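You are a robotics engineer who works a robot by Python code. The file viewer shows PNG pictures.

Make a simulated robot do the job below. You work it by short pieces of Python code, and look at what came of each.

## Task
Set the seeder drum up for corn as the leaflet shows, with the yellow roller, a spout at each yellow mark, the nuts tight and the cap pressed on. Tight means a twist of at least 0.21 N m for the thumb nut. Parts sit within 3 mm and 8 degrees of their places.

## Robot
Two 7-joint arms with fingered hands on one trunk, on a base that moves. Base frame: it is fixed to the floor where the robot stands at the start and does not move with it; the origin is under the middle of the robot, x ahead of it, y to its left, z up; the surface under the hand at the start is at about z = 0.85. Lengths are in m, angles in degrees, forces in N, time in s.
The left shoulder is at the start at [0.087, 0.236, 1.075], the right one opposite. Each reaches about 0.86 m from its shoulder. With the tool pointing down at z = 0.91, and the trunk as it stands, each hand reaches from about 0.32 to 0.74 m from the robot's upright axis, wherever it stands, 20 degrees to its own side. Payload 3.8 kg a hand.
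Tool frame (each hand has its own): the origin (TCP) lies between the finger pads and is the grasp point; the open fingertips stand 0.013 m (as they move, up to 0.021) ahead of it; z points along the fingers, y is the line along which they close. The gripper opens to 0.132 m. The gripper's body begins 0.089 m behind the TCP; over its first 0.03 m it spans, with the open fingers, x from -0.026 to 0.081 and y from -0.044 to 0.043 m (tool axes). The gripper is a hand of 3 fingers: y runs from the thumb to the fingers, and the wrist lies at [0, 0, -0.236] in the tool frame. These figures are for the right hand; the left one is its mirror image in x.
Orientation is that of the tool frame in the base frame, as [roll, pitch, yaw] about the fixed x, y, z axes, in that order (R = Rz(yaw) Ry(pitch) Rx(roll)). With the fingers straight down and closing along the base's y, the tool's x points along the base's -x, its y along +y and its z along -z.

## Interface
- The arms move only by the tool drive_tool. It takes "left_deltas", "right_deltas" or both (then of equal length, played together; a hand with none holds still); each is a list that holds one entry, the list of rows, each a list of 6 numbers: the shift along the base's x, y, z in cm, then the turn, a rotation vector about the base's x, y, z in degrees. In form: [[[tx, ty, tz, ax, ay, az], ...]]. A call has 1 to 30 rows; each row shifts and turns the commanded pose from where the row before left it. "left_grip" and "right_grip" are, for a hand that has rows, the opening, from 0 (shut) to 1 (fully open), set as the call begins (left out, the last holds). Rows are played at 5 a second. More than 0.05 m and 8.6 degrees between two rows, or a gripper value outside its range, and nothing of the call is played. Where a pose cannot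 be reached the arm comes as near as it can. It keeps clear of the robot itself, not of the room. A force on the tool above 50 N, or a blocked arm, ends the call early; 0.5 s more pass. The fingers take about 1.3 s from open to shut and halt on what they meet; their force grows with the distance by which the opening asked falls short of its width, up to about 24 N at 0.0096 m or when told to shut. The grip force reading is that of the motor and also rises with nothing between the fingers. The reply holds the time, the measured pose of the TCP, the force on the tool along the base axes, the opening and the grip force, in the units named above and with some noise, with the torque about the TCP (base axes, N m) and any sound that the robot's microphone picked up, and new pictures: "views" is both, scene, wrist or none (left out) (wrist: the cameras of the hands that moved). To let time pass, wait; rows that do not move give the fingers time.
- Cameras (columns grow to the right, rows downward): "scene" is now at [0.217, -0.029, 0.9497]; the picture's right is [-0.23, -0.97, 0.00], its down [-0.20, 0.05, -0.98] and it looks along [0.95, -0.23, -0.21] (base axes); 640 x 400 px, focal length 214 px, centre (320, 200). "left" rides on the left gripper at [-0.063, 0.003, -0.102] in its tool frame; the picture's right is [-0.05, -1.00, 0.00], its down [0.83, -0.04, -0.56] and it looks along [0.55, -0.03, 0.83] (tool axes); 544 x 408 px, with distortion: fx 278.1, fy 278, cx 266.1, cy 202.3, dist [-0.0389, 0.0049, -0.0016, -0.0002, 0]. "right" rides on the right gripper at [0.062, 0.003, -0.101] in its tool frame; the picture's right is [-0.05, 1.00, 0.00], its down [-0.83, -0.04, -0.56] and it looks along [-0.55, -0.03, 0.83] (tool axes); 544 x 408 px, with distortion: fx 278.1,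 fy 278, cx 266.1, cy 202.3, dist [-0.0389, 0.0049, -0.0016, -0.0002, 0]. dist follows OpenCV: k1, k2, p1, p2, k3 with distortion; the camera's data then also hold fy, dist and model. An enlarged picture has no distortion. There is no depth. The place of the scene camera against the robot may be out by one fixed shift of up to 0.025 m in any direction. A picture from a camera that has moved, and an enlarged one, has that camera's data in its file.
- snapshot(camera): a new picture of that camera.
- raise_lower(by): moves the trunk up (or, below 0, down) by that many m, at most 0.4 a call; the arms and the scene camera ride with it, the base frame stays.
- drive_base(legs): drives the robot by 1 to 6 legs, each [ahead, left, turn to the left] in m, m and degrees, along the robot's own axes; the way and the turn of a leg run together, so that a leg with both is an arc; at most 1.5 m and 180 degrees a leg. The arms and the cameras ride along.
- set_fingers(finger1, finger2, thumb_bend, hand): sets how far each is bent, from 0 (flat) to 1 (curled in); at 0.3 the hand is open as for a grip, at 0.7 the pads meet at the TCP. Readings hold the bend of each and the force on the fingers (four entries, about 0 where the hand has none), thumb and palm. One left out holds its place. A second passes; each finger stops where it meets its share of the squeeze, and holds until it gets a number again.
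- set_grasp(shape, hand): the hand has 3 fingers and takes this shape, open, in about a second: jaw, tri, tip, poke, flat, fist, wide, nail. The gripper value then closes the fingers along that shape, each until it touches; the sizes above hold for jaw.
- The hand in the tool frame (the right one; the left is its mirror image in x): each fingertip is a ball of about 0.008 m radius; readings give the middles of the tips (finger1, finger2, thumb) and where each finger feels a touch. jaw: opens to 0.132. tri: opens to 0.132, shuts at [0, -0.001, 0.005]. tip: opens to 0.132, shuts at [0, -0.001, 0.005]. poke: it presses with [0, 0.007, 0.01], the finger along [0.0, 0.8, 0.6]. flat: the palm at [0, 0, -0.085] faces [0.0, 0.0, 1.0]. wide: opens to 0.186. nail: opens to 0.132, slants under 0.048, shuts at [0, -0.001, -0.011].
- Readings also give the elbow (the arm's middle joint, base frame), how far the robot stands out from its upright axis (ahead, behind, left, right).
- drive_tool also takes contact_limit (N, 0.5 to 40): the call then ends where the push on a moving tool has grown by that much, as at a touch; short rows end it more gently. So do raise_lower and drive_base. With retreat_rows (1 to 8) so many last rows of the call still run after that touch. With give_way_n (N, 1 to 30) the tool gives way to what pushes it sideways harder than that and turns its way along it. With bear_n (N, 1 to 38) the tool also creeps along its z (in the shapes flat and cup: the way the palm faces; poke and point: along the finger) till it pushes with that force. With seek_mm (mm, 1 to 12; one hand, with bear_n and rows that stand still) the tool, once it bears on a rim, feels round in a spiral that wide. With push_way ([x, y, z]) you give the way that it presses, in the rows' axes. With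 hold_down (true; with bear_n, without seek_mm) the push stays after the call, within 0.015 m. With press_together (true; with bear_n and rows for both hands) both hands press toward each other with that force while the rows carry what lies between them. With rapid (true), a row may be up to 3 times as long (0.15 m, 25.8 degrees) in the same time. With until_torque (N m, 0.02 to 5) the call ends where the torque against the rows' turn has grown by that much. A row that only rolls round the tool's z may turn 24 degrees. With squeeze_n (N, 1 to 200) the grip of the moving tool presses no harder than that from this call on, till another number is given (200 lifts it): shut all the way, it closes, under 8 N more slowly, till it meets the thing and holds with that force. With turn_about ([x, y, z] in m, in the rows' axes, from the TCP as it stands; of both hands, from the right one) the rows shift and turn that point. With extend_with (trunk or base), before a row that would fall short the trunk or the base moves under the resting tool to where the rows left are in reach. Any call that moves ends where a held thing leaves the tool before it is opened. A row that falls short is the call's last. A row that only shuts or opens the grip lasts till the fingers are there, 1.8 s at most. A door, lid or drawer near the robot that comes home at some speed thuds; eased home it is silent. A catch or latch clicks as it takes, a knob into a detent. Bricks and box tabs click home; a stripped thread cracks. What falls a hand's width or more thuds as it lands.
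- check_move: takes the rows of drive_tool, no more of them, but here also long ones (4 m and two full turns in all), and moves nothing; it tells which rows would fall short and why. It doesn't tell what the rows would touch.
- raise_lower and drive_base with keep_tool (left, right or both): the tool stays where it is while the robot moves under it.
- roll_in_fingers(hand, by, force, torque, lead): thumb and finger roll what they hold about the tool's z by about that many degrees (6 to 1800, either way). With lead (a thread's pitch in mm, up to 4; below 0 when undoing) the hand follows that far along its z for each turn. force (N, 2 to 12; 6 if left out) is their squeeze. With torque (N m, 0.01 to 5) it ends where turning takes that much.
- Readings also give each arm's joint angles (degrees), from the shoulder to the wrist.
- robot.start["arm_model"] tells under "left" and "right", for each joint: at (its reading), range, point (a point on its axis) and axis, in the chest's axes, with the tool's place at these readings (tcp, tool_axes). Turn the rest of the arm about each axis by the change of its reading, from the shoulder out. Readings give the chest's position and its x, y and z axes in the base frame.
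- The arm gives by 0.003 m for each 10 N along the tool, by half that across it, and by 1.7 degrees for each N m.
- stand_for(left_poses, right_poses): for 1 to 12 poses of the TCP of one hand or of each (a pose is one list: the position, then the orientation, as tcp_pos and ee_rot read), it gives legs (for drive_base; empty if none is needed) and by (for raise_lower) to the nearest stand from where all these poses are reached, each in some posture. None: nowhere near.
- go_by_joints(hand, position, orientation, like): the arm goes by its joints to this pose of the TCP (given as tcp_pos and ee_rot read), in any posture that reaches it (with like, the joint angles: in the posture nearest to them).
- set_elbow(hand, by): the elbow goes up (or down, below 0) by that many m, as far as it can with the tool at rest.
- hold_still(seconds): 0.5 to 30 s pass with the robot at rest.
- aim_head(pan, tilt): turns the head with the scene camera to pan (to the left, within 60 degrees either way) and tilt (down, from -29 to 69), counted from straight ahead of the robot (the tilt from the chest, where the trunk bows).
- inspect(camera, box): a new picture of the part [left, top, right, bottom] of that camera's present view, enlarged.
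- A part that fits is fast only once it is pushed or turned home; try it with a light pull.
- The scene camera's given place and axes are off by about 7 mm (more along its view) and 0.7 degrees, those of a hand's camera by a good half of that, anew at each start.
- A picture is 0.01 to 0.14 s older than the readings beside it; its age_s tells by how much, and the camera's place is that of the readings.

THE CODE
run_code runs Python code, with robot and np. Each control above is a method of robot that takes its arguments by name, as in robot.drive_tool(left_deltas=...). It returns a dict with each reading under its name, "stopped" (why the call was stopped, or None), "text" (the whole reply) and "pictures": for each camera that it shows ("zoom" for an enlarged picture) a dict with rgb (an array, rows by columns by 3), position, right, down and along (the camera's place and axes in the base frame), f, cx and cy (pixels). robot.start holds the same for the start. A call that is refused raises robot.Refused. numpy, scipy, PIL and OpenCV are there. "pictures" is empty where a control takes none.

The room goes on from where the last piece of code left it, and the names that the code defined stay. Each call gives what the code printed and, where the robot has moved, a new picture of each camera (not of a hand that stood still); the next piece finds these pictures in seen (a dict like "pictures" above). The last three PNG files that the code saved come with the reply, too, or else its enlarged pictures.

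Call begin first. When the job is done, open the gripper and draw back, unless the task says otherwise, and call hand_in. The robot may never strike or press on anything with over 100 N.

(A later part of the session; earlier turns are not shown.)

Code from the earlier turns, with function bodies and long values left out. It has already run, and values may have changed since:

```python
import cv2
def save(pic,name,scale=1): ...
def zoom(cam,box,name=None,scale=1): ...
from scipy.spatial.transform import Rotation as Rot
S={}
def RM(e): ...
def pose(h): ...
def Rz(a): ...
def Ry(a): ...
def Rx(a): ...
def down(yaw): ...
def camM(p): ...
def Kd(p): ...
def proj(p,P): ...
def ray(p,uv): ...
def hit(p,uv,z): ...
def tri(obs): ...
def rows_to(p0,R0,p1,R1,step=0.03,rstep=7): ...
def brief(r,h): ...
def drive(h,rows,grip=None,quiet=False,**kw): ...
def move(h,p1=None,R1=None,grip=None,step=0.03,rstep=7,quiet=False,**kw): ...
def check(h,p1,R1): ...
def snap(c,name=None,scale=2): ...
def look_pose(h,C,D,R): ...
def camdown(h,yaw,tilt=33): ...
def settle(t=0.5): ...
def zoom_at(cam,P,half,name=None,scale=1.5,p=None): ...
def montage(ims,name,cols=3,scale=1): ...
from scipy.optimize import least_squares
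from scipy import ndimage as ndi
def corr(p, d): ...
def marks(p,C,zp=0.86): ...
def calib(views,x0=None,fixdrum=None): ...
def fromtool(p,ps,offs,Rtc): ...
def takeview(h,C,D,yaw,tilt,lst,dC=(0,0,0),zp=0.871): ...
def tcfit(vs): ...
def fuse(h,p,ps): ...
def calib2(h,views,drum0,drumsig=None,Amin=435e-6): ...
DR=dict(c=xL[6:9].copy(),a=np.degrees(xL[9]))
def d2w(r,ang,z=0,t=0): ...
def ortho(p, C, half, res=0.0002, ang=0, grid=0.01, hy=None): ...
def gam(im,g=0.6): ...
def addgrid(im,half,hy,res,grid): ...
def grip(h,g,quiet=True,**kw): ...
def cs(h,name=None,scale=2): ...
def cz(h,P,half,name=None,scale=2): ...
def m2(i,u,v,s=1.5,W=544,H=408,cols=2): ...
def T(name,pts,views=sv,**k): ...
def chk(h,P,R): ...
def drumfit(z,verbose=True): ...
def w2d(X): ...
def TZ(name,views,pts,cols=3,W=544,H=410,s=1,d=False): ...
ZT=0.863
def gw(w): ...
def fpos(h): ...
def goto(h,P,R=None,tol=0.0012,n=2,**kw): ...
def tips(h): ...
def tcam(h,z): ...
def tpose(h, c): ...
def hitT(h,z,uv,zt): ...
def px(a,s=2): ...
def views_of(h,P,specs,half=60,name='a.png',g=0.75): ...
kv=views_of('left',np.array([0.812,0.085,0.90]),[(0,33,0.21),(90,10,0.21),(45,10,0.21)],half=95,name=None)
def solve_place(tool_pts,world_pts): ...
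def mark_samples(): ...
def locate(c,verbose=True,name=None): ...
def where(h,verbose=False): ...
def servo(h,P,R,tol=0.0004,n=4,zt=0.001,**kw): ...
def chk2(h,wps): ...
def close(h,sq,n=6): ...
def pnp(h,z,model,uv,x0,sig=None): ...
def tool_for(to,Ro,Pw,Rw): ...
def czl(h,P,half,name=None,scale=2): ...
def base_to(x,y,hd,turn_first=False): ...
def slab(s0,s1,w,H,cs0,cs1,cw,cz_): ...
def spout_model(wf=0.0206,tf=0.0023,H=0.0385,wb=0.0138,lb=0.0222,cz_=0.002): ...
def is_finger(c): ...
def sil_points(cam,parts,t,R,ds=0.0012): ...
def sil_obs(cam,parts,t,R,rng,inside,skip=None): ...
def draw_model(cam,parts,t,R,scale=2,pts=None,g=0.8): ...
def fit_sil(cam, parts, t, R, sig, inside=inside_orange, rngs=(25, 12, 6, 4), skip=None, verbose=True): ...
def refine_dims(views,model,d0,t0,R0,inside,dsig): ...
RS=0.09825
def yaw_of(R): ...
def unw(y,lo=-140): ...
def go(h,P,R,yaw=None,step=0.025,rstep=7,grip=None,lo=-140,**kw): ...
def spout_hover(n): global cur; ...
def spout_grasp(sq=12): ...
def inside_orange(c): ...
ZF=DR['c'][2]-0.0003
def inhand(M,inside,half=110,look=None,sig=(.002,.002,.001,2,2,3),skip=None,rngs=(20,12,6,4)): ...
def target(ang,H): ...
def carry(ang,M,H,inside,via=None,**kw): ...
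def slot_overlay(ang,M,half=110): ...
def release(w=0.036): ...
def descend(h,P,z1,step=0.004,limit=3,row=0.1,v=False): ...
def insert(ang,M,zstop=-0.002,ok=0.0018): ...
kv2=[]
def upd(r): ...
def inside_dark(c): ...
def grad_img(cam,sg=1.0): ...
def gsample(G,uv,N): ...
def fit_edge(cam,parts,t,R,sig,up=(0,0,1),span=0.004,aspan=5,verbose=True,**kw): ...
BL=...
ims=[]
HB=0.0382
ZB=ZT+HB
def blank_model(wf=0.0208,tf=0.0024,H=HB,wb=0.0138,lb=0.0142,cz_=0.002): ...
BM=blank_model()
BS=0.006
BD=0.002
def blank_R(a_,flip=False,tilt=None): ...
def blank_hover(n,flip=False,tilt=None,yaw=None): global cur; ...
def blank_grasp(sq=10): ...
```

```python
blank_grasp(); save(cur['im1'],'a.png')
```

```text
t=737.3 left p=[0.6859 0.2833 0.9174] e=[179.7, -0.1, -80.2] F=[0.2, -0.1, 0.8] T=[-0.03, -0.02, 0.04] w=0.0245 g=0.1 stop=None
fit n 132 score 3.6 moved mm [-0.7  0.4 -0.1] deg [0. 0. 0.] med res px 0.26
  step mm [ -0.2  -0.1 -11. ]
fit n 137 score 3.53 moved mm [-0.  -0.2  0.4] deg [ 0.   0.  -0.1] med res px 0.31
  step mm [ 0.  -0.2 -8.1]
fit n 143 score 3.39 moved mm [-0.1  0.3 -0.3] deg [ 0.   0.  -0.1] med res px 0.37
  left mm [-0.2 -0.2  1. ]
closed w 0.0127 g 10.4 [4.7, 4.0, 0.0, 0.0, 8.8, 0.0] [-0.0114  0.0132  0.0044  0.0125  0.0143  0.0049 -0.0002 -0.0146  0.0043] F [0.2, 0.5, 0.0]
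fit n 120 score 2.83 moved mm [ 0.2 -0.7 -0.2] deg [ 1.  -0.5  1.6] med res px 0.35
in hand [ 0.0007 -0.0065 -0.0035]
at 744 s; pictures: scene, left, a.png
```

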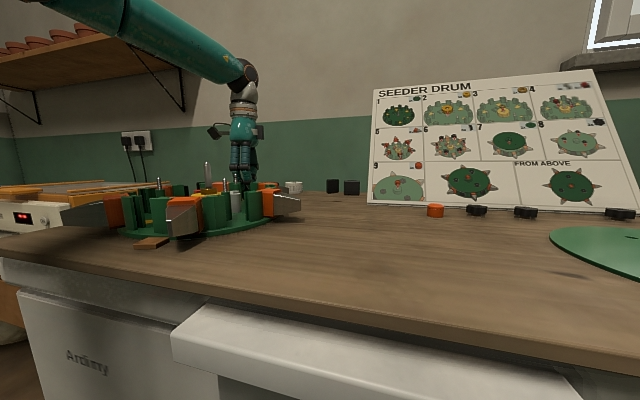

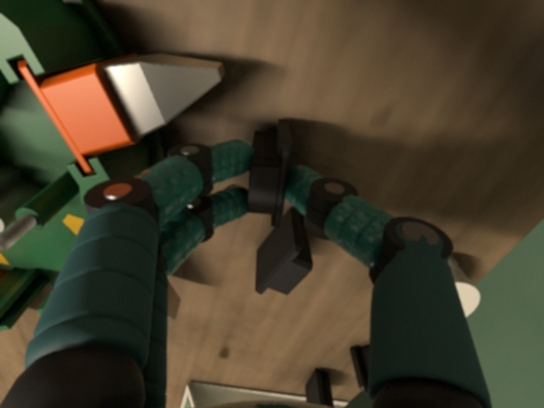

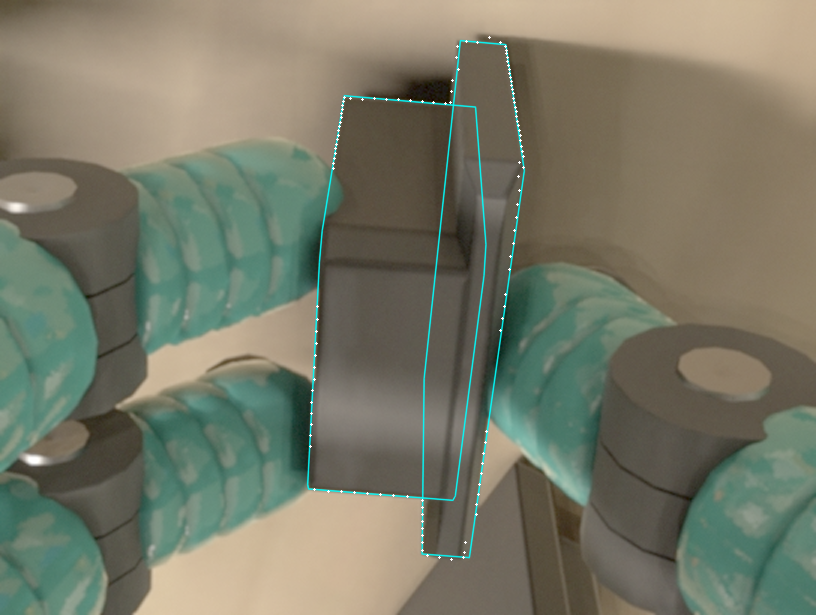

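```python
def inhandB(span=0.002,aspan=3,sig=(.0015,.0015,.0007,2,2,3)):
    settle(); p,Rn=pose('left')
    z=cz('left',p+Rn@(cur['to']+cur['Ro']@np.array([0.005,0,-0.015])),85); tz=tcam('left',z)
    to,Ro,UV=fit_edge(tz,BM,cur['to'],cur['Ro'],list(sig),span=span,aspan=aspan)
    cur.update(to=to,Ro=Ro,im2=draw_model(tz,BM,to,Ro,1.5,UV,0.5)); print('in hand',to,S['left_finger forces'])
def carryB(ang,via=None,yaw=None,lifted=False):
    if not lifted:
        drive('left',[[0,0,0.5,0,0,0]]*4,quiet=True)
        p,Rn=pose('left'); go('left',[p[0],p[1],0.995],Rn,step=0.015)
    inhandB(); cur['im1b']=cur['im2']
    Pp,Rp=target(ang,HB)
    for v in (via or []): go('left',v[0],v[1],step=0.02)
    go('left',[Pp[0],Pp[1],0.995],Rp,step=0.02,yaw=yaw)
    go('left',Pp+[0,0,0.054],Rp,step=0.012,yaw=yaw)
    inhandB(0.0006,1,(.0007,.0007,.0005,1,1,1)); Pp,Rp=target(ang,HB); cur.update(Pp=Pp,Rp=Rp)
    print('target',Pp,Rot.from_matrix(Rp).as_euler('xyz',degrees=True).round(1)); p,Rn=where('left',True); print((p-Pp)*1000)
def slot_overlay(ang,M,half=110):
    p,Rn=pose('left'); z=czl('left',p+Rn@(cur['to']+cur['Ro']@np.array([0.0,0,-0.02])),half); p,Rn=tpose('left',z)
    im=draw_model(z,M,p+Rn@cur['to'],Rn@cur['Ro'],1.5,g=0.6)
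    for sg in(1,-1):
        Q=[d2w(r_,ang,0.039,sg*t_) for r_,t_ in [(0.0912,0.0153),(0.0953,0.0153),(0.0953,0.0214),(0.1012,0.0214),(0.1012,0.0153),(0.1051,0.0153)]]
        cv2.polylines(im,[np.round(((proj(z,Q)+.5)*1.5-.5)*16).astype(np.int32)],False,(255,255,0),1,cv2.LINE_AA,4)
    return im
carryB(150); servo('left',cur['Pp']+[0,0,0.044],cur['Rp'],contact_limit=3,n=3)
montage([cur['im1b'],cur['im2'],slot_overlay(150,BM)],'a.png',2)
```

```text
fit n 126 score 4.34 moved mm [ 0.3 -0.   0.4] deg [-0.1 -0.  -0.1] med res px 0.24
in hand [ 0.001  -0.0065 -0.0031] [4.7, 4.0, 0.0, 0.1, 8.7, 0.0]
fit n 125 score 3.92 moved mm [ 0. -0.  0.] deg [0.2 0.1 0. ] med res px 0.3
in hand [ 0.001  -0.0065 -0.0031] [4.6, 4.1, 0.0, 0.1, 8.7, 0.0]
target [0.4142 0.2618 0.9062] [178.7  -0.5 -91.9]
locate n 143 shift [ 0.0006 -0.0004  0.    ] rot [-0.21  0.03 -0.03] bias 0.00028 res 0.103 mm
[-1.7142 -0.362  54.1773]
  err mm [  1.7   0.3 -10.2] deg [ 0.48 -0.06 -0.1 ] F [0.2, -0.3, -2.1]
  err mm [0.2 0.2 0.5] deg [ 0.08 -0.18 -0.09] F [-0.6, -0.2, 0.7]
at 755 s; pictures: scene, left, a.png
```

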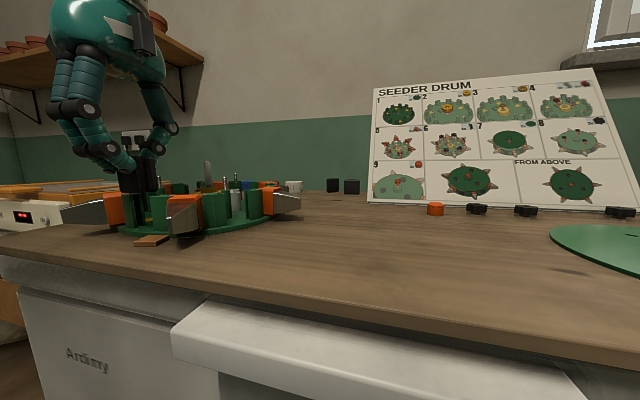

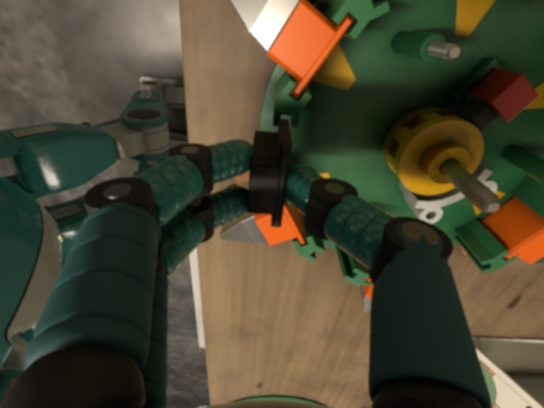

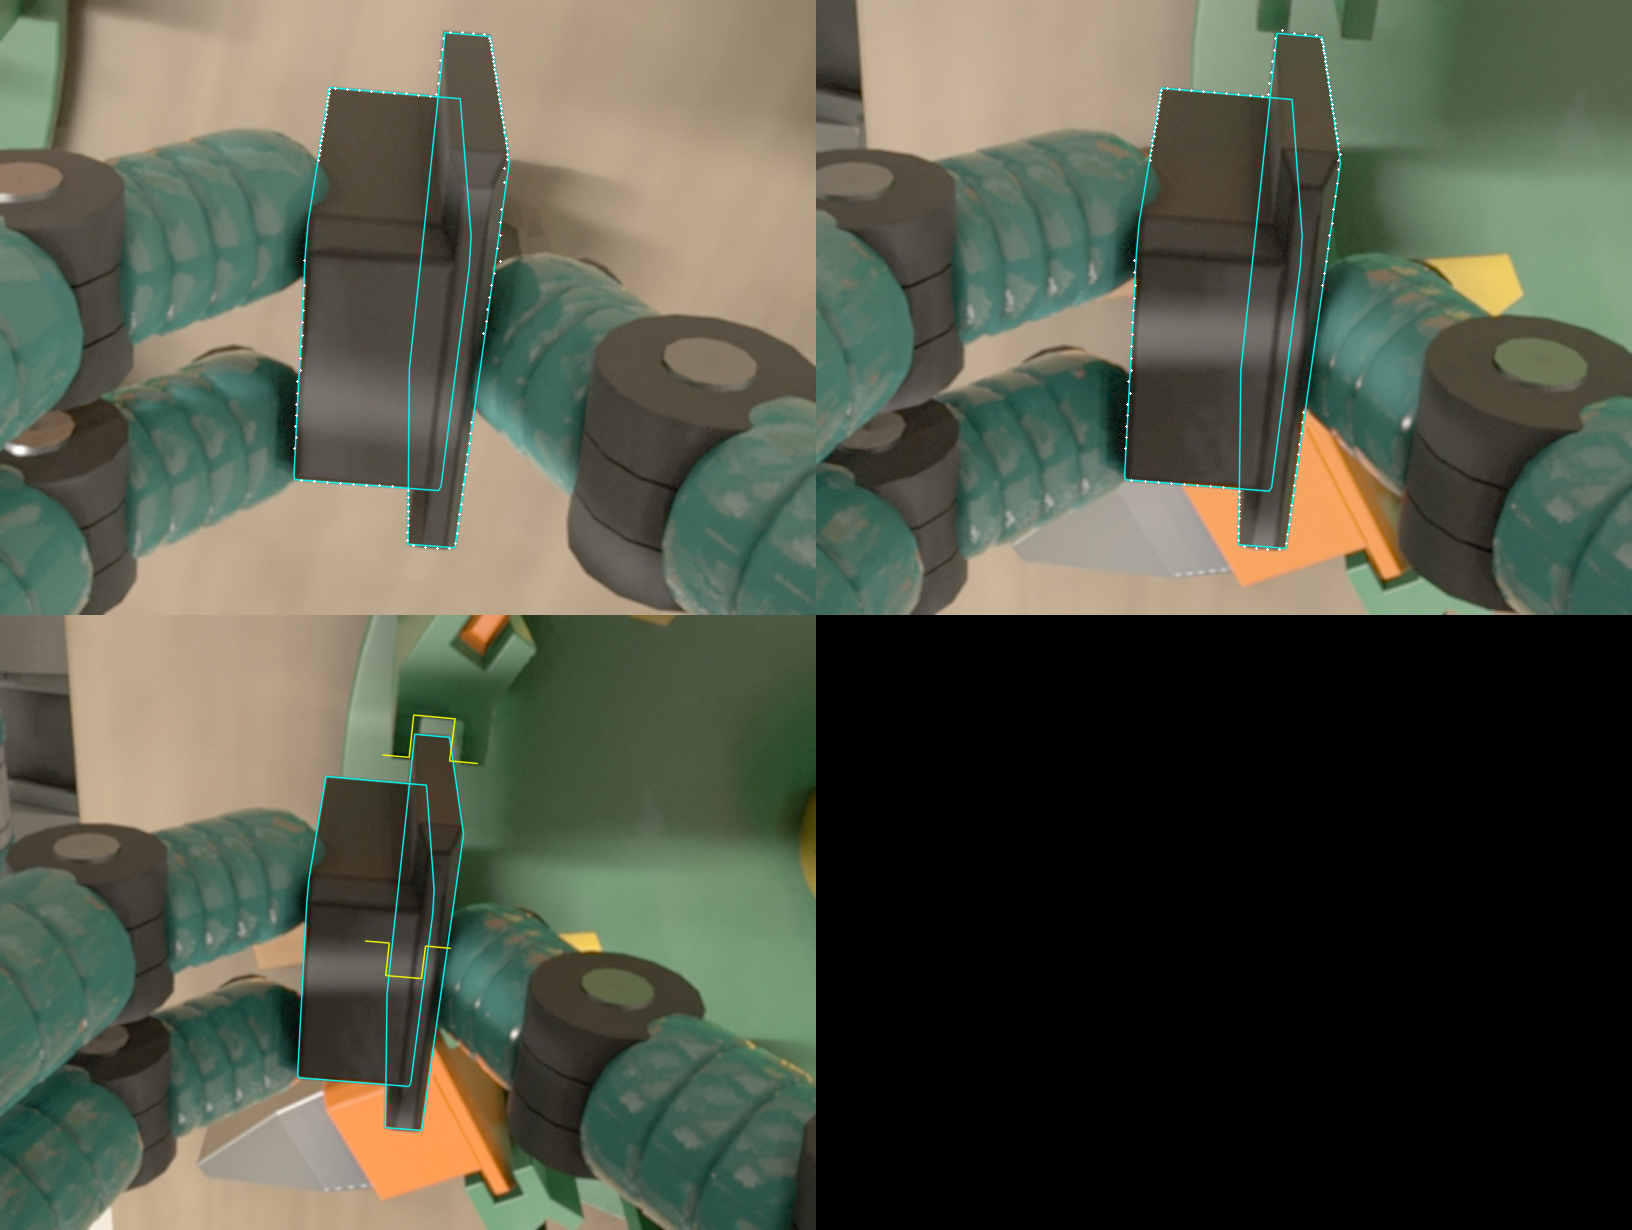

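```python
def locate(c,verbose=True,name=None):
    P,N=mark_samples(); im=c['rgb'].astype(np.float32); H,W=im.shape[:2]
    sig=np.array([np.radians(0.05)]*3+[0.0007]*3); x=np.zeros(7)
    for rng in [0.004,0.003,0.003]:
        cc=corr(c,x[:6]); s=np.linspace(-rng,rng,41)
        Q=P[:,None]+N[:,None]*s[None,:,None]; front=((P-cc['position'])@cc['along']>0.02)
        uv=proj(cc,Q.reshape(-1,3)).reshape(len(P),-1,2).astype(np.float32)
        ok=front&(uv[...,0].min(1)>1)&(uv[...,0].max(1)<W-2)&(uv[...,1].min(1)>1)&(uv[...,1].max(1)<H-2)&(((P-cc['position'])@cc['along'])/np.linalg.norm(P-cc['position'],axis=1)>0.6)
        pr=cv2.remap(im,uv[...,0],uv[...,1],cv2.INTER_LINEAR); i_,o_=pr[:,:4].mean(1),pr[:,-4:].mean(1)
        ok&=(i_[:,0]>i_[:,1]*1.08)&(i_[:,1]>i_[:,2]*1.3)&(o_[:,1]>o_[:,0]*1.08)&(o_[:,1]>o_[:,2]*1.12)&(i_[:,0]>1.4*o_[:,0])&(i_[:,0]>40)&(o_[:,1]>0.35*i_[:,1])&((pr[...,0]<1.6*pr[...,1]).all(1))
        y=pr[...,0]-pr[...,1]; y=(y-y[:,-4:].mean(1,keepdims=True))/(y[:,:4].mean(1,keepdims=True)-y[:,-4:].mean(1,keepdims=True)+1e-6)
        e=-rng+np.clip(y,-.1,1.1).mean(1)*2*rng*41/40-rng/40
        idx=np.where(ok)[0]
        if len(idx)<15:
            print('locate: too few',len(idx)); return c
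        UV=proj(cc,P[idx]+N[idx]*e[idx,None])
        def f(x):
            X=hit(corr(c,x[:6]),UV,DR['c'][2]); r=(((X-P[idx])*N[idx]).sum(1)-x[6])/0.00025
            return np.r_[np.sign(r)*np.sqrt(np.log1p(r*r)),x[:6]/sig,(x[6]-0.00012)/0.0001]
        so=least_squares(f,x,x_scale=0.001); x=so.x
    cc=corr(c,x[:6])
    if verbose: print('locate n',len(idx),'shift',cc['position']-c['position'],'rot',np.degrees(x[:3]).round(2),'bias',round(x[6],5),'res',round(np.median(abs(so.fun[:len(idx)]))*0.25,3),'mm')
    return cc
print((where('left',True)[0]-cur['Pp'])*1000)
z=insert(150,BM)
```

```text
locate n 105 shift [ 0.0005 -0.0005 -0.0001] rot [-0.03  0.01 -0.04] bias 0.00017 res 0.089 mm
[-0.7014  0.1268 44.2507]
  err mm [ 0.7 -0.1 -0.3] deg [-0.03 -0.23 -0.01] F [-0.1, 0.1, 0.1]
  err mm [-1.2 -0.3 -0. ] deg [-0.19 -0.17 -0.06] F [-0.2, 0.5, -0.6]
  err mm [ 0.3 -0.   0.1] deg [-0.13 -0.2  -0.06] F [0.2, 0.2, -0.1]
  stop stopped in row 5 (left hand): the force on the tool changed by as much at [0.4143 0.2619 0.9253] err [ -0.1  -0.1 -19.2] F [1.2, -3.4, -0.2]
  stop stopped in row 4 (left hand): the force on the tool changed by as much at [0.4144 0.2619 0.9069] err [-0.1 -0.1 -0.7] F [0.4, -4.5, -1.2]
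height over the seat mm 0.7 [4.5, 3.7, 0.1, 0.0, 9.5, 0.1]
at 778 s; pictures: scene, left, a.png
```

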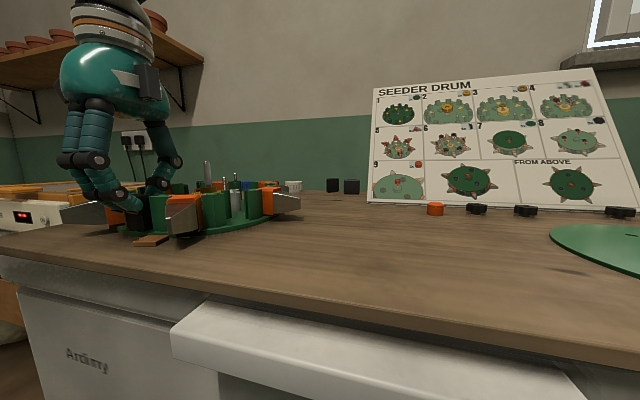

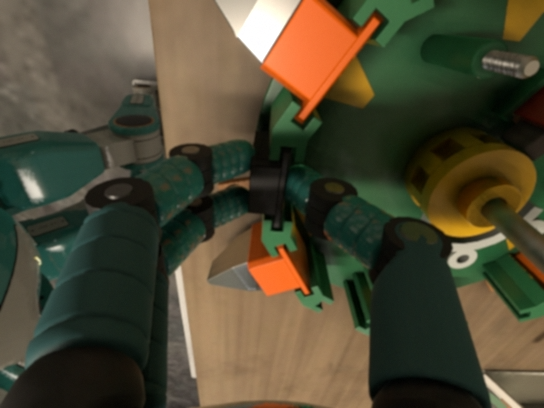

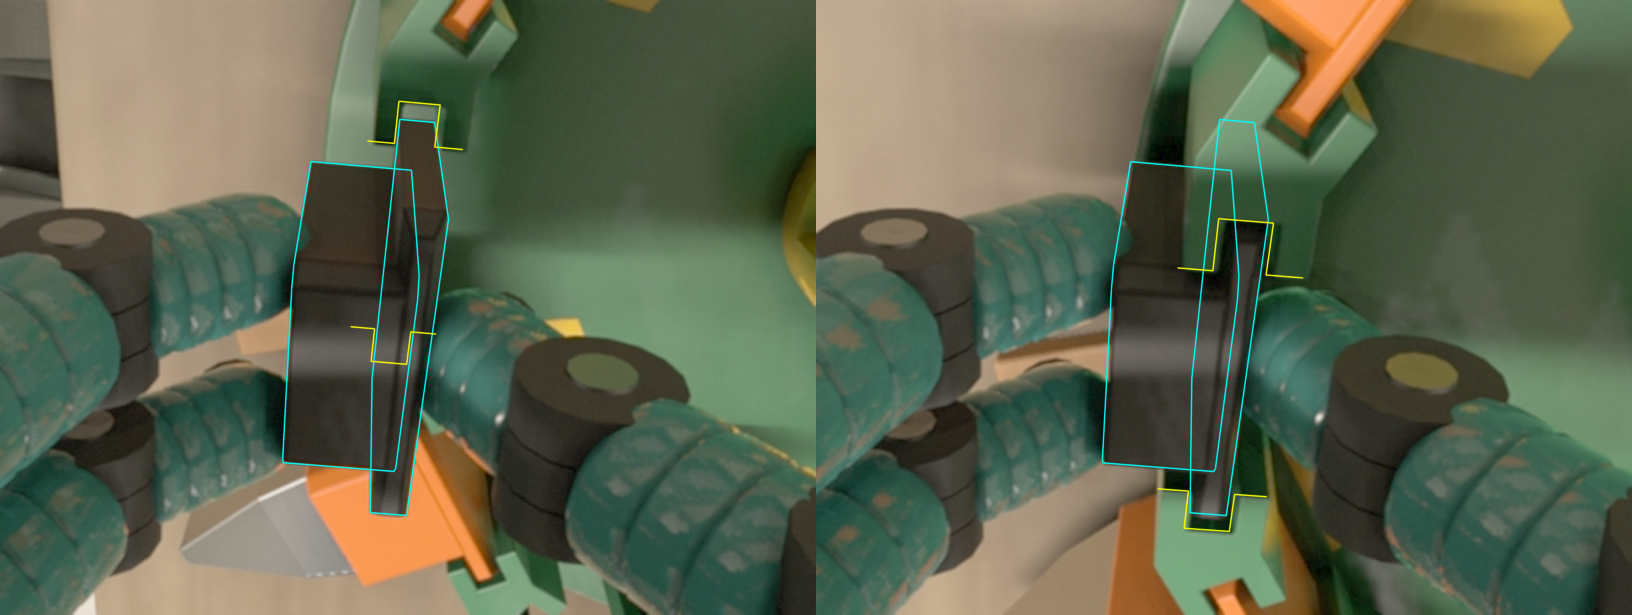

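```python
def descend(h,P,z1,step=0.004,limit=3,row=0.1,v=False,comply=True):
    log=[]; P=np.array(P,float)
    for i in range(30):
        p,Rn=where(h); F=np.array(S[h+'_mean force'])
        if comply and np.linalg.norm(F[:2])>1.2:
            P[:2]=p[:2]+F[:2]*0.00022
        e=P-p
        log.append(f"{p[2]:.4f} e{(e[:2]*1000).round(1)} F{F.round(1)}")
        if p[2]<z1+0.0006: print('  reached',log[-1]); r=None; break
        dz=min(step,p[2]-z1); n=int(np.ceil(dz*100/row))
        r=upd(robot.drive_tool(**{h+'_deltas':[[[float(e[0]*70/n),float(e[1]*70/n),float(-dz*100/n),0,0,0]]*n]},contact_limit=limit))
        if r['stopped']:
            F0=r[h+'_contact_force']; p,Rn=where(h); print('  stop',r['stopped'][:70],'at',p,'err',((P-p)*1000).round(1),'F',F0); break
    if v: print('\n'.join(log))
    return r
settle(); print(S['left_mean force'])
drive('left',[[0,-0.07,0,0,0,0]]); r=drive('left',[[0,0,-0.08,0,0,0]]*4,contact_limit=3); print(where('left')[0]-cur['Pp'])
release(0.024)
blank_hover('5'); save(cur['im0'],'a.png')
```

```text
[0.98, -3.42, -1.22]
t=779.1 left p=[0.4147 0.2615 0.906 ] e=[179.0, -0.2, -91.8] F=[1.1, -0.9, 0.1] T=[0.0, 0.05, 0.0] w=0.0118 g=10.1 stop=None
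t=780.7 left p=[0.4144 0.2616 0.9054] e=[179.0, -0.2, -91.9] F=[-0.2, -0.5, 0.2] T=[0.0, -0.01, 0.0] w=0.0127 g=9.6 stop=stopped in row 4 (left hand): the force on the tool changed by as much as was asked; the commanded pose now lies on the row's line, as far along as the tool got
[ 0.0007 -0.0003 -0.0002]
fit n 128 score 3.74 moved mm [ 0.1  0.5 -0.2] deg [ 0.  -0.   0.1] med res px 0.3
[0.6971 0.4125 0.9012] 72.13858506897442
at 791 s; pictures: scene, left, a.png
```

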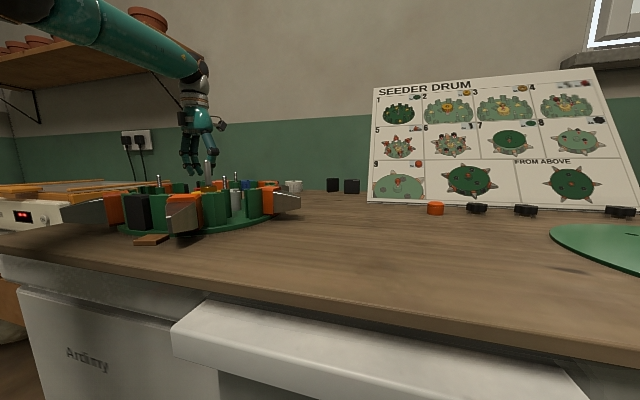

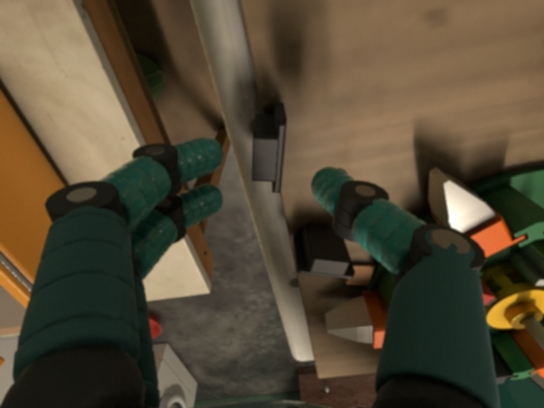

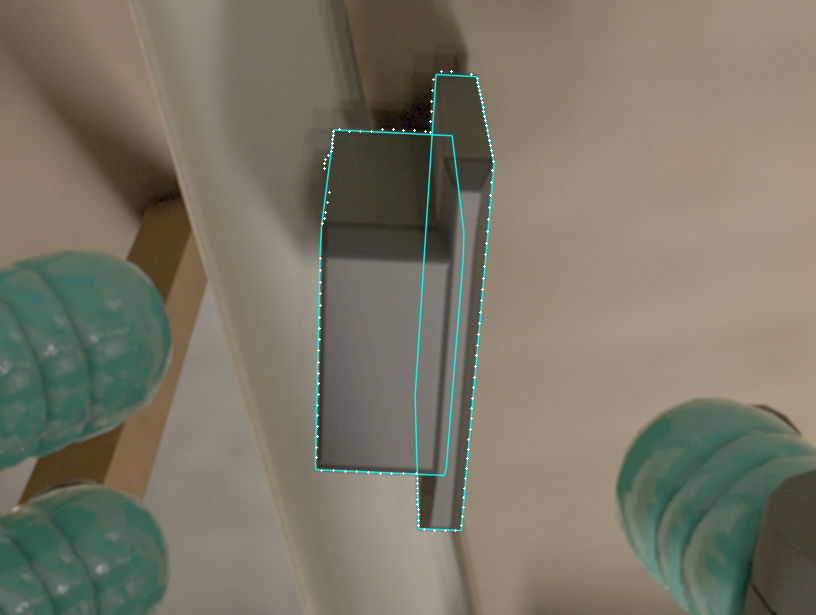

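```python
BS=0.0048; blank_grasp(); BS=0.006; save(cur['im1'],'b.png')
ff=S['left_finger forces']; assert ff[0]>1.5 and ff[1]>1.5 and ff[4]>5
carryB(90)
z=insert(90,BM,zstop=0.012,ok=0.014)
```

```text
t=793.6 left p=[0.6986 0.4174 0.9167] e=[-179.9, -0.2, 162.4] F=[0.2, 0.2, -0.7] T=[0.03, 0.0, 0.0] w=0.026 g=0.1 stop=None
fit n 134 score 3.69 moved mm [ 0.5  1.  -0.8] deg [ 0. -0.  0.] med res px 0.3
  step mm [  0.1   0.4 -11.3]
fit n 141 score 3.66 moved mm [ 0.9  0.2 -0.6] deg [ 0.  -0.  -0.1] med res px 0.35
  step mm [ 0.3 -0.3 -7.3]
fit n 142 score 3.52 moved mm [-0.4 -0.1 -0.2] deg [-0. -0. -0.] med res px 0.55
  left mm [-1.   0.4  0.3]
closed w 0.0144 g 10.2 [4.0, 4.4, 0.1, 0.0, 8.4, 0.1] [-0.0122  0.0147  0.0052  0.0113  0.0149  0.0052 -0.0007 -0.0135  0.0031] F [-0.5, 0.2, 0.6]
fit n 118 score 2.58 moved mm [-0.4 -0.3 -0.3] deg [ 1.1 -1.7 -0.7] med res px 0.34
in hand [ 0.0003 -0.0052 -0.0028]
fit n 120 score 3.96 moved mm [ 0.2 -0.   0.5] deg [0.  0.4 0. ] med res px 0.29
in hand [ 0.0005 -0.0052 -0.0023] [4.1, 4.3, 0.0, 0.0, 8.5, 0.0]
fit n 118 score 3.58 moved mm [-0.1 -0.4  0.1] deg [-1.1 -0.1 -0.3] med res px 0.26
in hand [ 0.0004 -0.0056 -0.0021] [3.7, 4.7, 0.0, 0.0, 8.2, 0.1]
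target [0.4728 0.3478 0.907 ] [-180.    -1.7 -154.3]
locate n 151 shift [-0.0001  0.      0.0005] rot [-0.05  0.04 -0.07] bias 0.00015 res 0.099 mm
[ 0.1628 -1.1296 53.2942]
  err mm [-0.1  1.1 -9.3] deg [-0.61 -0.45 -0.28] F [-0.2, -0.6, 0.2]
  err mm [ 0.1 -1.3  0.5] deg [-0.11 -0.34 -0.24] F [0.1, 0.3, -0.5]
  err mm [-0.5  0.8 -0.4] deg [-0.2   0.17  0.29] F [-1.4, 0.3, 0.1]
  err mm [ 0.4 -0.1  0.4] deg [ 0.21 -0.04 -0.06] F [-0.9, 0.1, -0.7]
  reached 0.9192 e[ 0.1 -0.5] F[ 0.5 -2.2  0.8]
height over the seat mm 12.2 [3.5, 4.0, 0.0, 0.0, 10.0, 0.1]
at 827 s; pictures: scene, left, b.png, a.png
```

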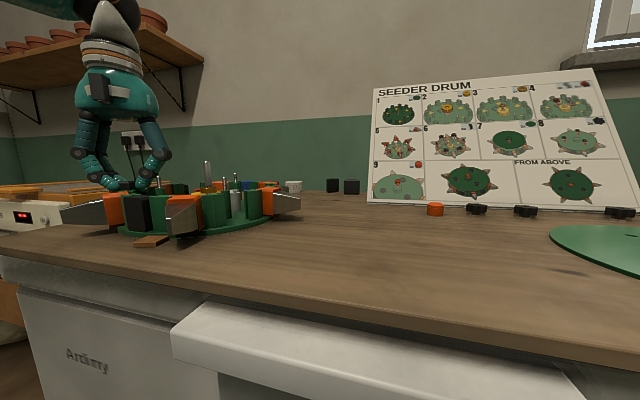

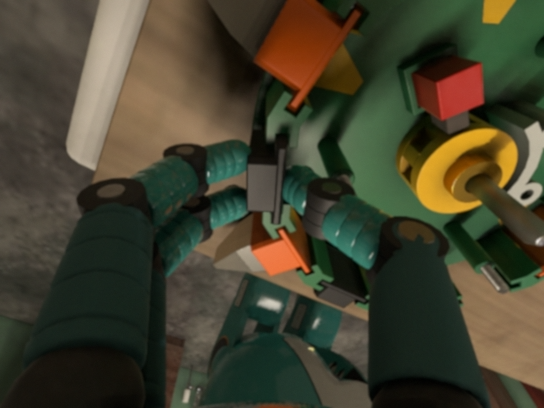

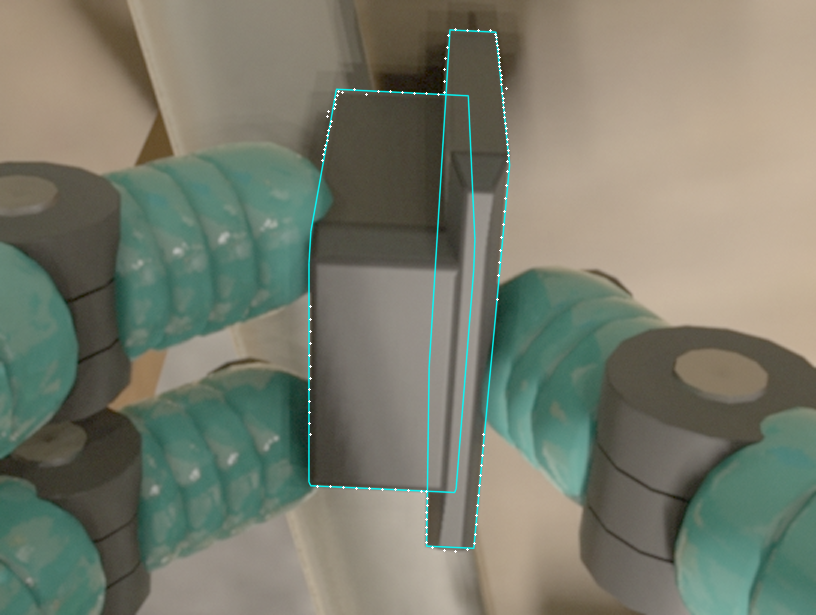

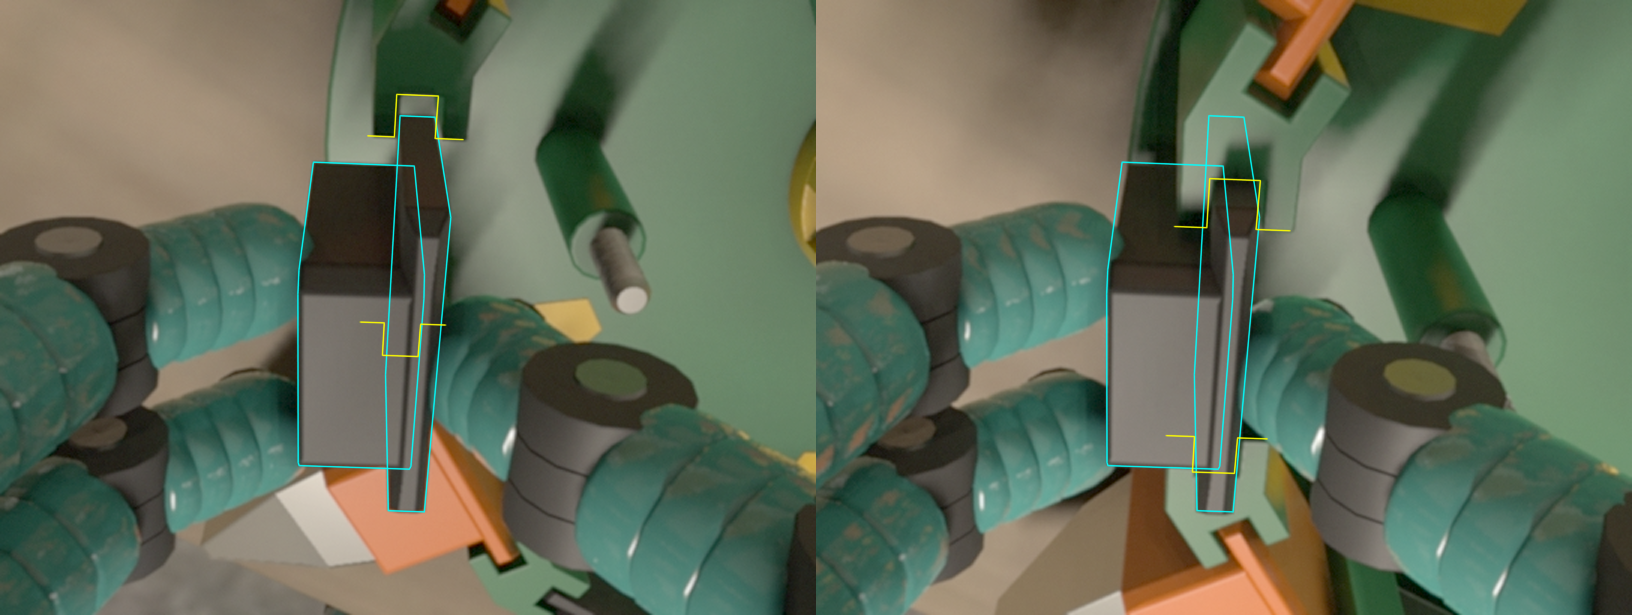

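```python
r=grip('left',gw(0.021),quiet=False); r=drive('left',[[0]*6]*3); print(S['left_finger forces'])
def seat_view(ang,M,H):
    Pw=d2w(RS,ang); Pw[2]=ZF+H; z=czl('left',Pw-[0,0,0.01],110)
    return draw_model(z,M,Pw,Rz(DR['a']+ang),1.5,g=0.6)
save(seat_view(90,BM,HB),'a.png')
```

```text
t=828.1 left p=[0.4715 0.3491 0.9183] e=[-179.8, -1.8, -154.3] F=[-0.6, 1.6, 0.7] T=[-0.08, -0.02, -0.01] w=0.0188 g=0.0 stop=None
t=829.0 left p=[0.4716 0.349  0.9184] e=[-179.7, -1.7, -154.3] F=[-0.9, 3.2, 1.8] T=[-0.07, 0.03, 0.0] w=0.0208 g=0.0 stop=None
[0.2, 0.1, 0.1, 0.1, 3.2, 0.0]
at 829 s; pictures: scene, left, a.png
```

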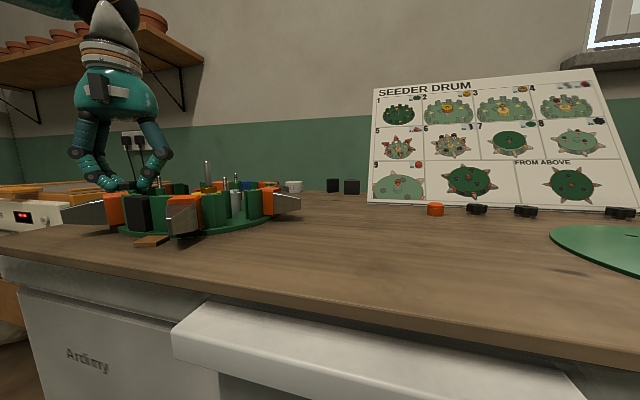

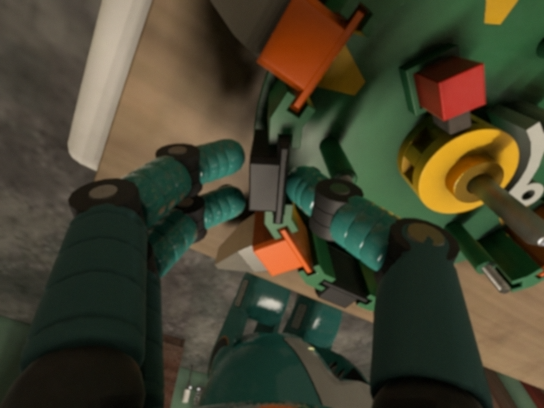

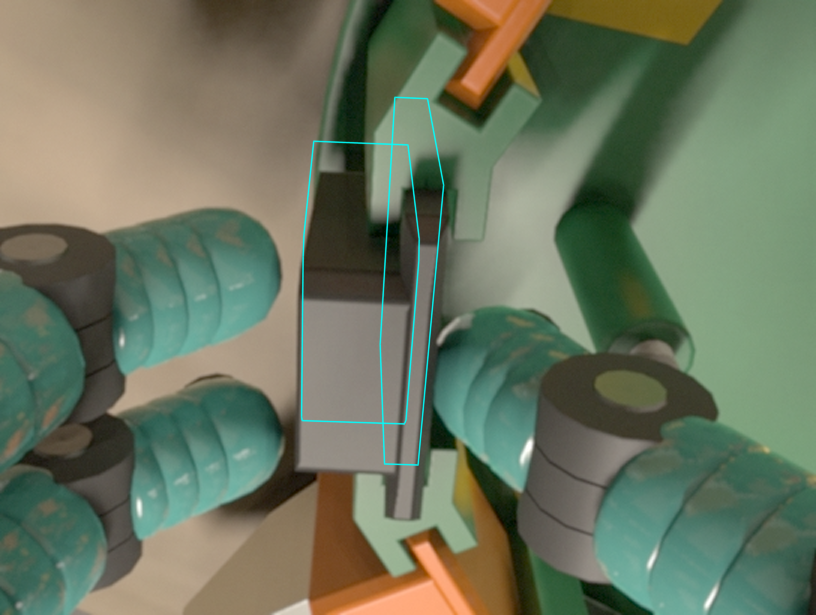

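```python
r=drive('left',[[0,0,0.25,0,0,0]]*8); settle(); print(S['left_finger forces'])
save(seat_view(90,BM,HB),'a.png')
```

```text
t=830.9 left p=[0.4744 0.35   0.9381] e=[-179.8, -1.7, -154.3] F=[-0.3, 0.5, 0.1] T=[0.0, -0.02, 0.03] w=0.0225 g=0.1 stop=None
[0.0, 0.0, 0.0, 0.1, 0.0, 0.1]
at 831 s; pictures: scene, left, a.png
```

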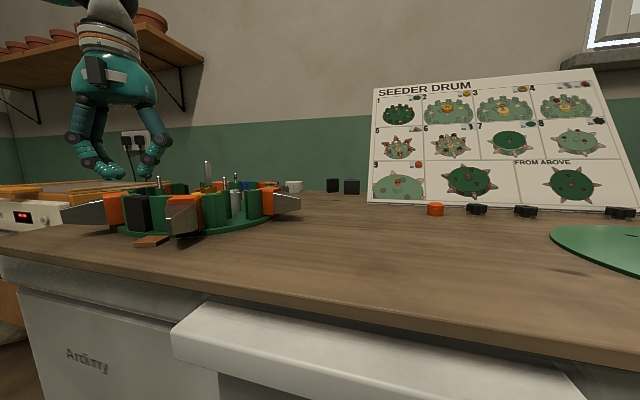

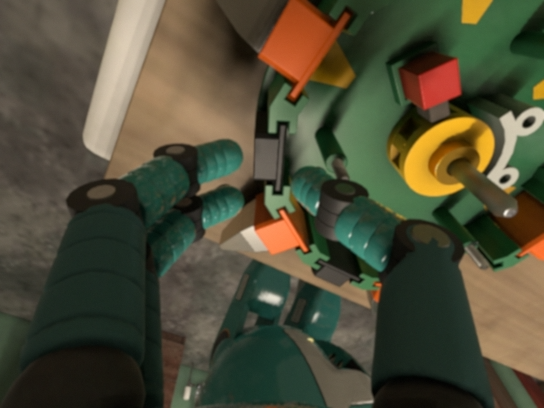

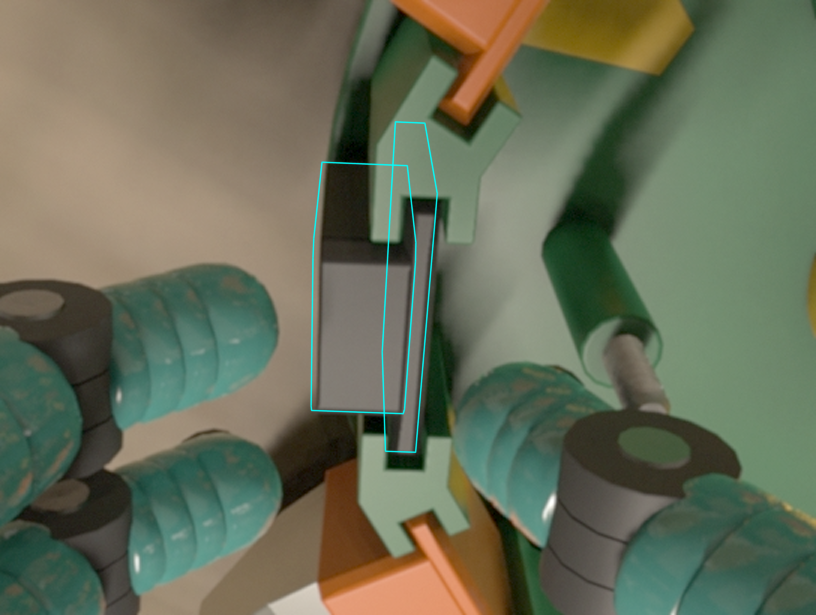

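```python
def up(z=0.99):
    p,Rn=pose('left'); go('left',[p[0],p[1],z],Rn,step=0.015)
def drop_release(ang):
    grip('left',gw(0.022)); drive('left',[[0]*6]*3,quiet=True); print('after opening',S['left_finger forces'],S['left_mean force'])
    drive('left',[[0,0,0.25,0,0,0]]*7,quiet=True); settle(); im=seat_view(ang,BM,HB); return im
up()
blank_hover('6'); blank_grasp(); montage([cur['im0'],cur['im1']],'b.png',2)
ff=S['left_finger forces']; assert ff[0]>1.5 and ff[1]>1.5 and ff[4]>5
carryB(330)
z=insert(330,BM,zstop=0.016,ok=0.018)
if z<0.02: save(drop_release(330),'c.png')
```

```text
go: off by 0.0103 11.6 time_s: 837.1
left_tcp_pos: [0.6017, 0.395, 0.9855]
left_ee_rot: [179.9, -0.2, 76.6]
left_contact_force: [0.7, 0.4, 0.3]
left_wrist_torque: [0.0, -0.02, 0.01]
left_width: 0.0409
left_grip_force: 0.1
left_shape: jaw
left_bend: [0.58, 0.58, 0.58]
left_finger forces: [0.0, 0.1, 0.0, 0.0, 0.0, 0.1]
left
Traceback (most recent call last):
  File "code102", line 8, in <module>
    blank_hover('6'); blank_grasp(); montage([cur['im0'],cur['im1']],'b.png',2)
    ~~~~~~~~~~~^^^^^
  File "code94", line 11, in blank_hover
    go('left',[P[0],P[1],0.985],R,grip=gw(0.040),yaw=yaw)
    ~~^^^^^^^^^^^^^^^^^^^^^^^^^^^^^^^^^^^^^^^^^^^^^^^^^^^
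  File "code73", line 16, in go
    if e>0.006 or er>2: print('go: off by',round(e,4),round(er,1),r['text'][:300]); raise RuntimeError('go fell short')
                                                                                    ^^^^^^^^^^^^^^^^^^^^^^^^^^^^^^^^^^^
RuntimeError: go fell short
at 837 s; pictures: scene, left
```

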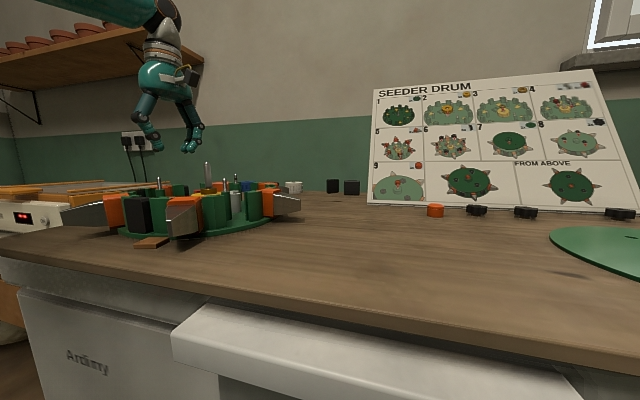

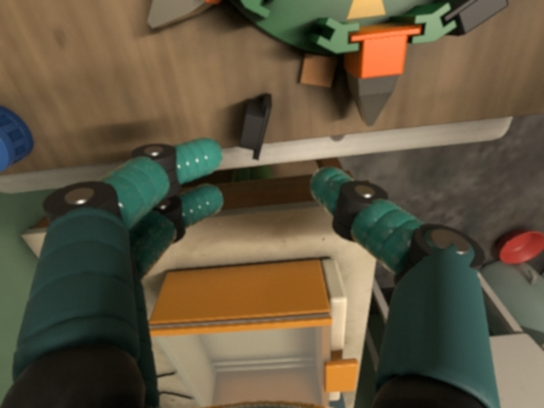

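```python
print(S['left_joint angles'])
def chky(h,wps,y0=None):
    p0,R0=pose(h); y=unw(yaw_of(R0)) if y0 is None else y0; rows=[]
    for P,y1 in wps:
        P=np.array(P,float); n=int(max(1,np.ceil(abs(y1-y)/30),np.ceil(np.linalg.norm(P-p0)/0.12)))
        rows+=[[*map(float,(P-p0)*100/n),0,0,float((y1-y)/n)]]*n; p0=P; y=y1
    return len(rows),robot.check_move(**{h+'_deltas':[rows]})['text'].split('\n')[0][:260]
print(chky('left',[([0.611,0.398,0.985],245),([0.611,0.398,0.90],245)]))
print(chky('left',[([0.706,0.234,0.985],-108),([0.706,0.234,0.90],-108)]))
print(chky('left',[([0.706,0.234,0.985],252),([0.706,0.234,0.90],252)]))
print(chky('left',[([0.623,0.248,0.99],-93.4),([0.623,0.248,0.92],-93.4)]))
print(chky('left',[([0.611,0.398,0.93],-103),([0.611,0.398,0.90],-115)]))
```

```text
[120.7, 94.0, -84.9, 80.0, -75.5, 97.1, -172.5]
(13, 'every row is in reach')
(3, 'every row is in reach')
(13, 'left hand would fall short: row 13 (row 13: joint 3, 7 at its end (1 is at the shoulder); short by 0.077 m and 1.0 degrees; another posture of the arm reaches the last pose; with extend_with the robot looks for a place from which the rows are in reach)')
(3, 'every row is in reach')
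(2, 'left hand would fall short: row 2 (row 2: joint 7 at its end (1 is at the shoulder); short by 0.029 m and 11.0 degrees; another posture of the arm reaches the last pose; with extend_with the robot looks for a place from which the rows are in reach)')
at 837 s; pictures: scene
```

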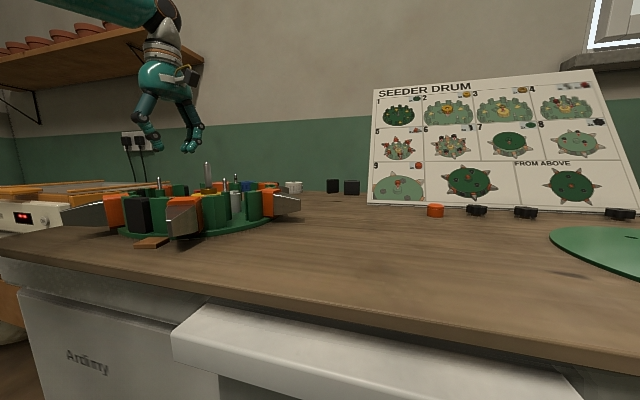

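```python
def cur_yaw(h):
    y=yaw_of(pose(h)[1])
    if h=='left': return unw(y,S['left_joint angles'][6]+45-180)
    return unw(y,-180)
def go(h,P,R,yaw=None,step=0.025,rstep=7,grip=None,lo=-140,**kw):
    p0,R0=pose(h); y0=cur_yaw(h)
    if yaw is None: y1=unw(yaw_of(R),y0-180) if abs(unw(yaw_of(R)-y0,-180))<15 else unw(yaw_of(R),lo)
    else: y1=unw(yaw_of(R),yaw-180)
    A0=Rz(-y0)@R0; A1=Rz(-y1)@R; rv=Rot.from_matrix(A1@A0.T).as_rotvec()
    n=int(max(1,np.ceil(np.linalg.norm(np.array(P)-p0)/step),np.ceil((abs(y1-y0)+np.degrees(np.linalg.norm(rv)))/rstep)))
    Rs=[Rz(y0+(y1-y0)*i/n)@Rot.from_rotvec(rv*i/n).as_matrix()@A0 for i in range(n+1)]
    rows=[list((np.array(P)-p0)*100/n)+list(Rot.from_matrix(Rs[i+1]@Rs[i].T).as_rotvec(degrees=True)) for i in range(n)]
    while rows:
        r=drive(h,rows[:30],grip,quiet=True,**kw); rows=rows[30:]
        if r['stopped']: break
    e=np.linalg.norm(pose(h)[0]-P); er=np.linalg.norm(Rot.from_matrix(R@pose(h)[1].T).as_rotvec(degrees=True))
    if e>0.006 or er>2: print('go: off by',round(e,4),round(er,1),r['stopped'],[(k,v) for k,v in r.items() if 'reach' in k],S[h+'_joint angles']); raise RuntimeError('go fell short')
    return r
print(cur_yaw('left'))
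go('left',[0.69,0.25,0.985],down(-100))
blank_hover('3'); blank_grasp(); montage([cur['im0'],cur['im1']],'b.png',2)
ff=S['left_finger forces']; assert ff[0]>1.5 and ff[1]>1.5 and ff[4]>5
carryB(330)
z=insert(330,BM,zstop=0.016,ok=0.018)
if z<0.02: save(drop_release(330),'c.png')
```

```text
-103.4
fit n 134 score 3.5 moved mm [ 2.5 -2.  -0.1] deg [-0.  -0.   0.2] med res px 0.19
[0.7025 0.234  0.9012] -17.79175684128175
t=846.1 left p=[0.7082 0.2319 0.9171] e=[-179.9, 0.0, 72.1] F=[0.4, -0.4, 0.6] T=[0.01, 0.0, 0.01] w=0.0259 g=0.0 stop=None
fit n 139 score 3.71 moved mm [ 0.2 -0.1 -0.3] deg [-0. -0.  0.] med res px 0.25
  step mm [  0.5   0.2 -11.4]
fit n 146 score 3.61 moved mm [-0.3  0.6  0.1] deg [-0. -0. -0.] med res px 0.27
  step mm [ 0.2 -0.5 -6.7]
fit n 148 score 3.51 moved mm [-0.6 -0.4  0.3] deg [-0. -0.  0.] med res px 0.21
  left mm [-1.4  1.  -0.6]
closed w 0.0144 g 9.8 [4.0, 4.6, 0.0, 0.0, 8.6, 0.1] [-0.012   0.0143  0.005   0.0115  0.0143  0.0053  0.     -0.0136  0.0048] F [0.2, -0.6, -0.6]
fit n 123 score 2.81 moved mm [ 0.7  0.1 -1. ] deg [ 1.5 -1.4 -0.2] med res px 0.22
in hand [-0.0001 -0.0049 -0.0031]
fit n 125 score 3.58 moved mm [ 0.  -0.   0.1] deg [ 0.2  0.4 -0.1] med res px 0.27
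in hand [-0.     -0.0049 -0.0031] [4.0, 4.6, 0.1, 0.0, 8.6, 0.1]
fit n 121 score 3.51 moved mm [-0.1  0.  -0. ] deg [0.1 0.1 0.1] med res px 0.29
in hand [-0.0001 -0.0049 -0.0031] [4.0, 4.5, 0.0, 0.1, 8.5, 0.1]
target [0.6219 0.2487 0.9062] [178.3  -1.   86.4]
locate n 119 shift [0.0002 0.0004 0.0009] rot [-0.05  0.02 -0.08] bias 0.00016 res 0.083 mm
[-0.6487 -0.1644 52.7942]
  err mm [ 0.6  0.2 -8.8] deg [-0.07 -0.13 -0.22] F [0.7, 0.0, 0.0]
  err mm [-0.4  0.6  0.8] deg [-0.19 -0.22 -0.27] F [-0.5, -0.6, 0.0]
  err mm [-0.3 -0.4  1. ] deg [-0.17  0.3   0.3 ] F [0.5, -0.3, 0.4]
  err mm [-0.6  0.7 -1.5] deg [-0.16 -0.15 -0.15] F [-0.4, -0.3, -0.4]
  reached 0.9223 e[ 0.  -0.1] F[-0.2 -0.4 -0.4]
height over the seat mm 16.3 [4.1, 4.3, 0.1, 0.0, 8.6, 0.0]
after opening [0.0, 0.1, 0.1, 0.0, 3.0, 0.0] [2.8, 0.04, 0.96]
at 881 s; pictures: scene, left, b.png, a.png, c.png
```

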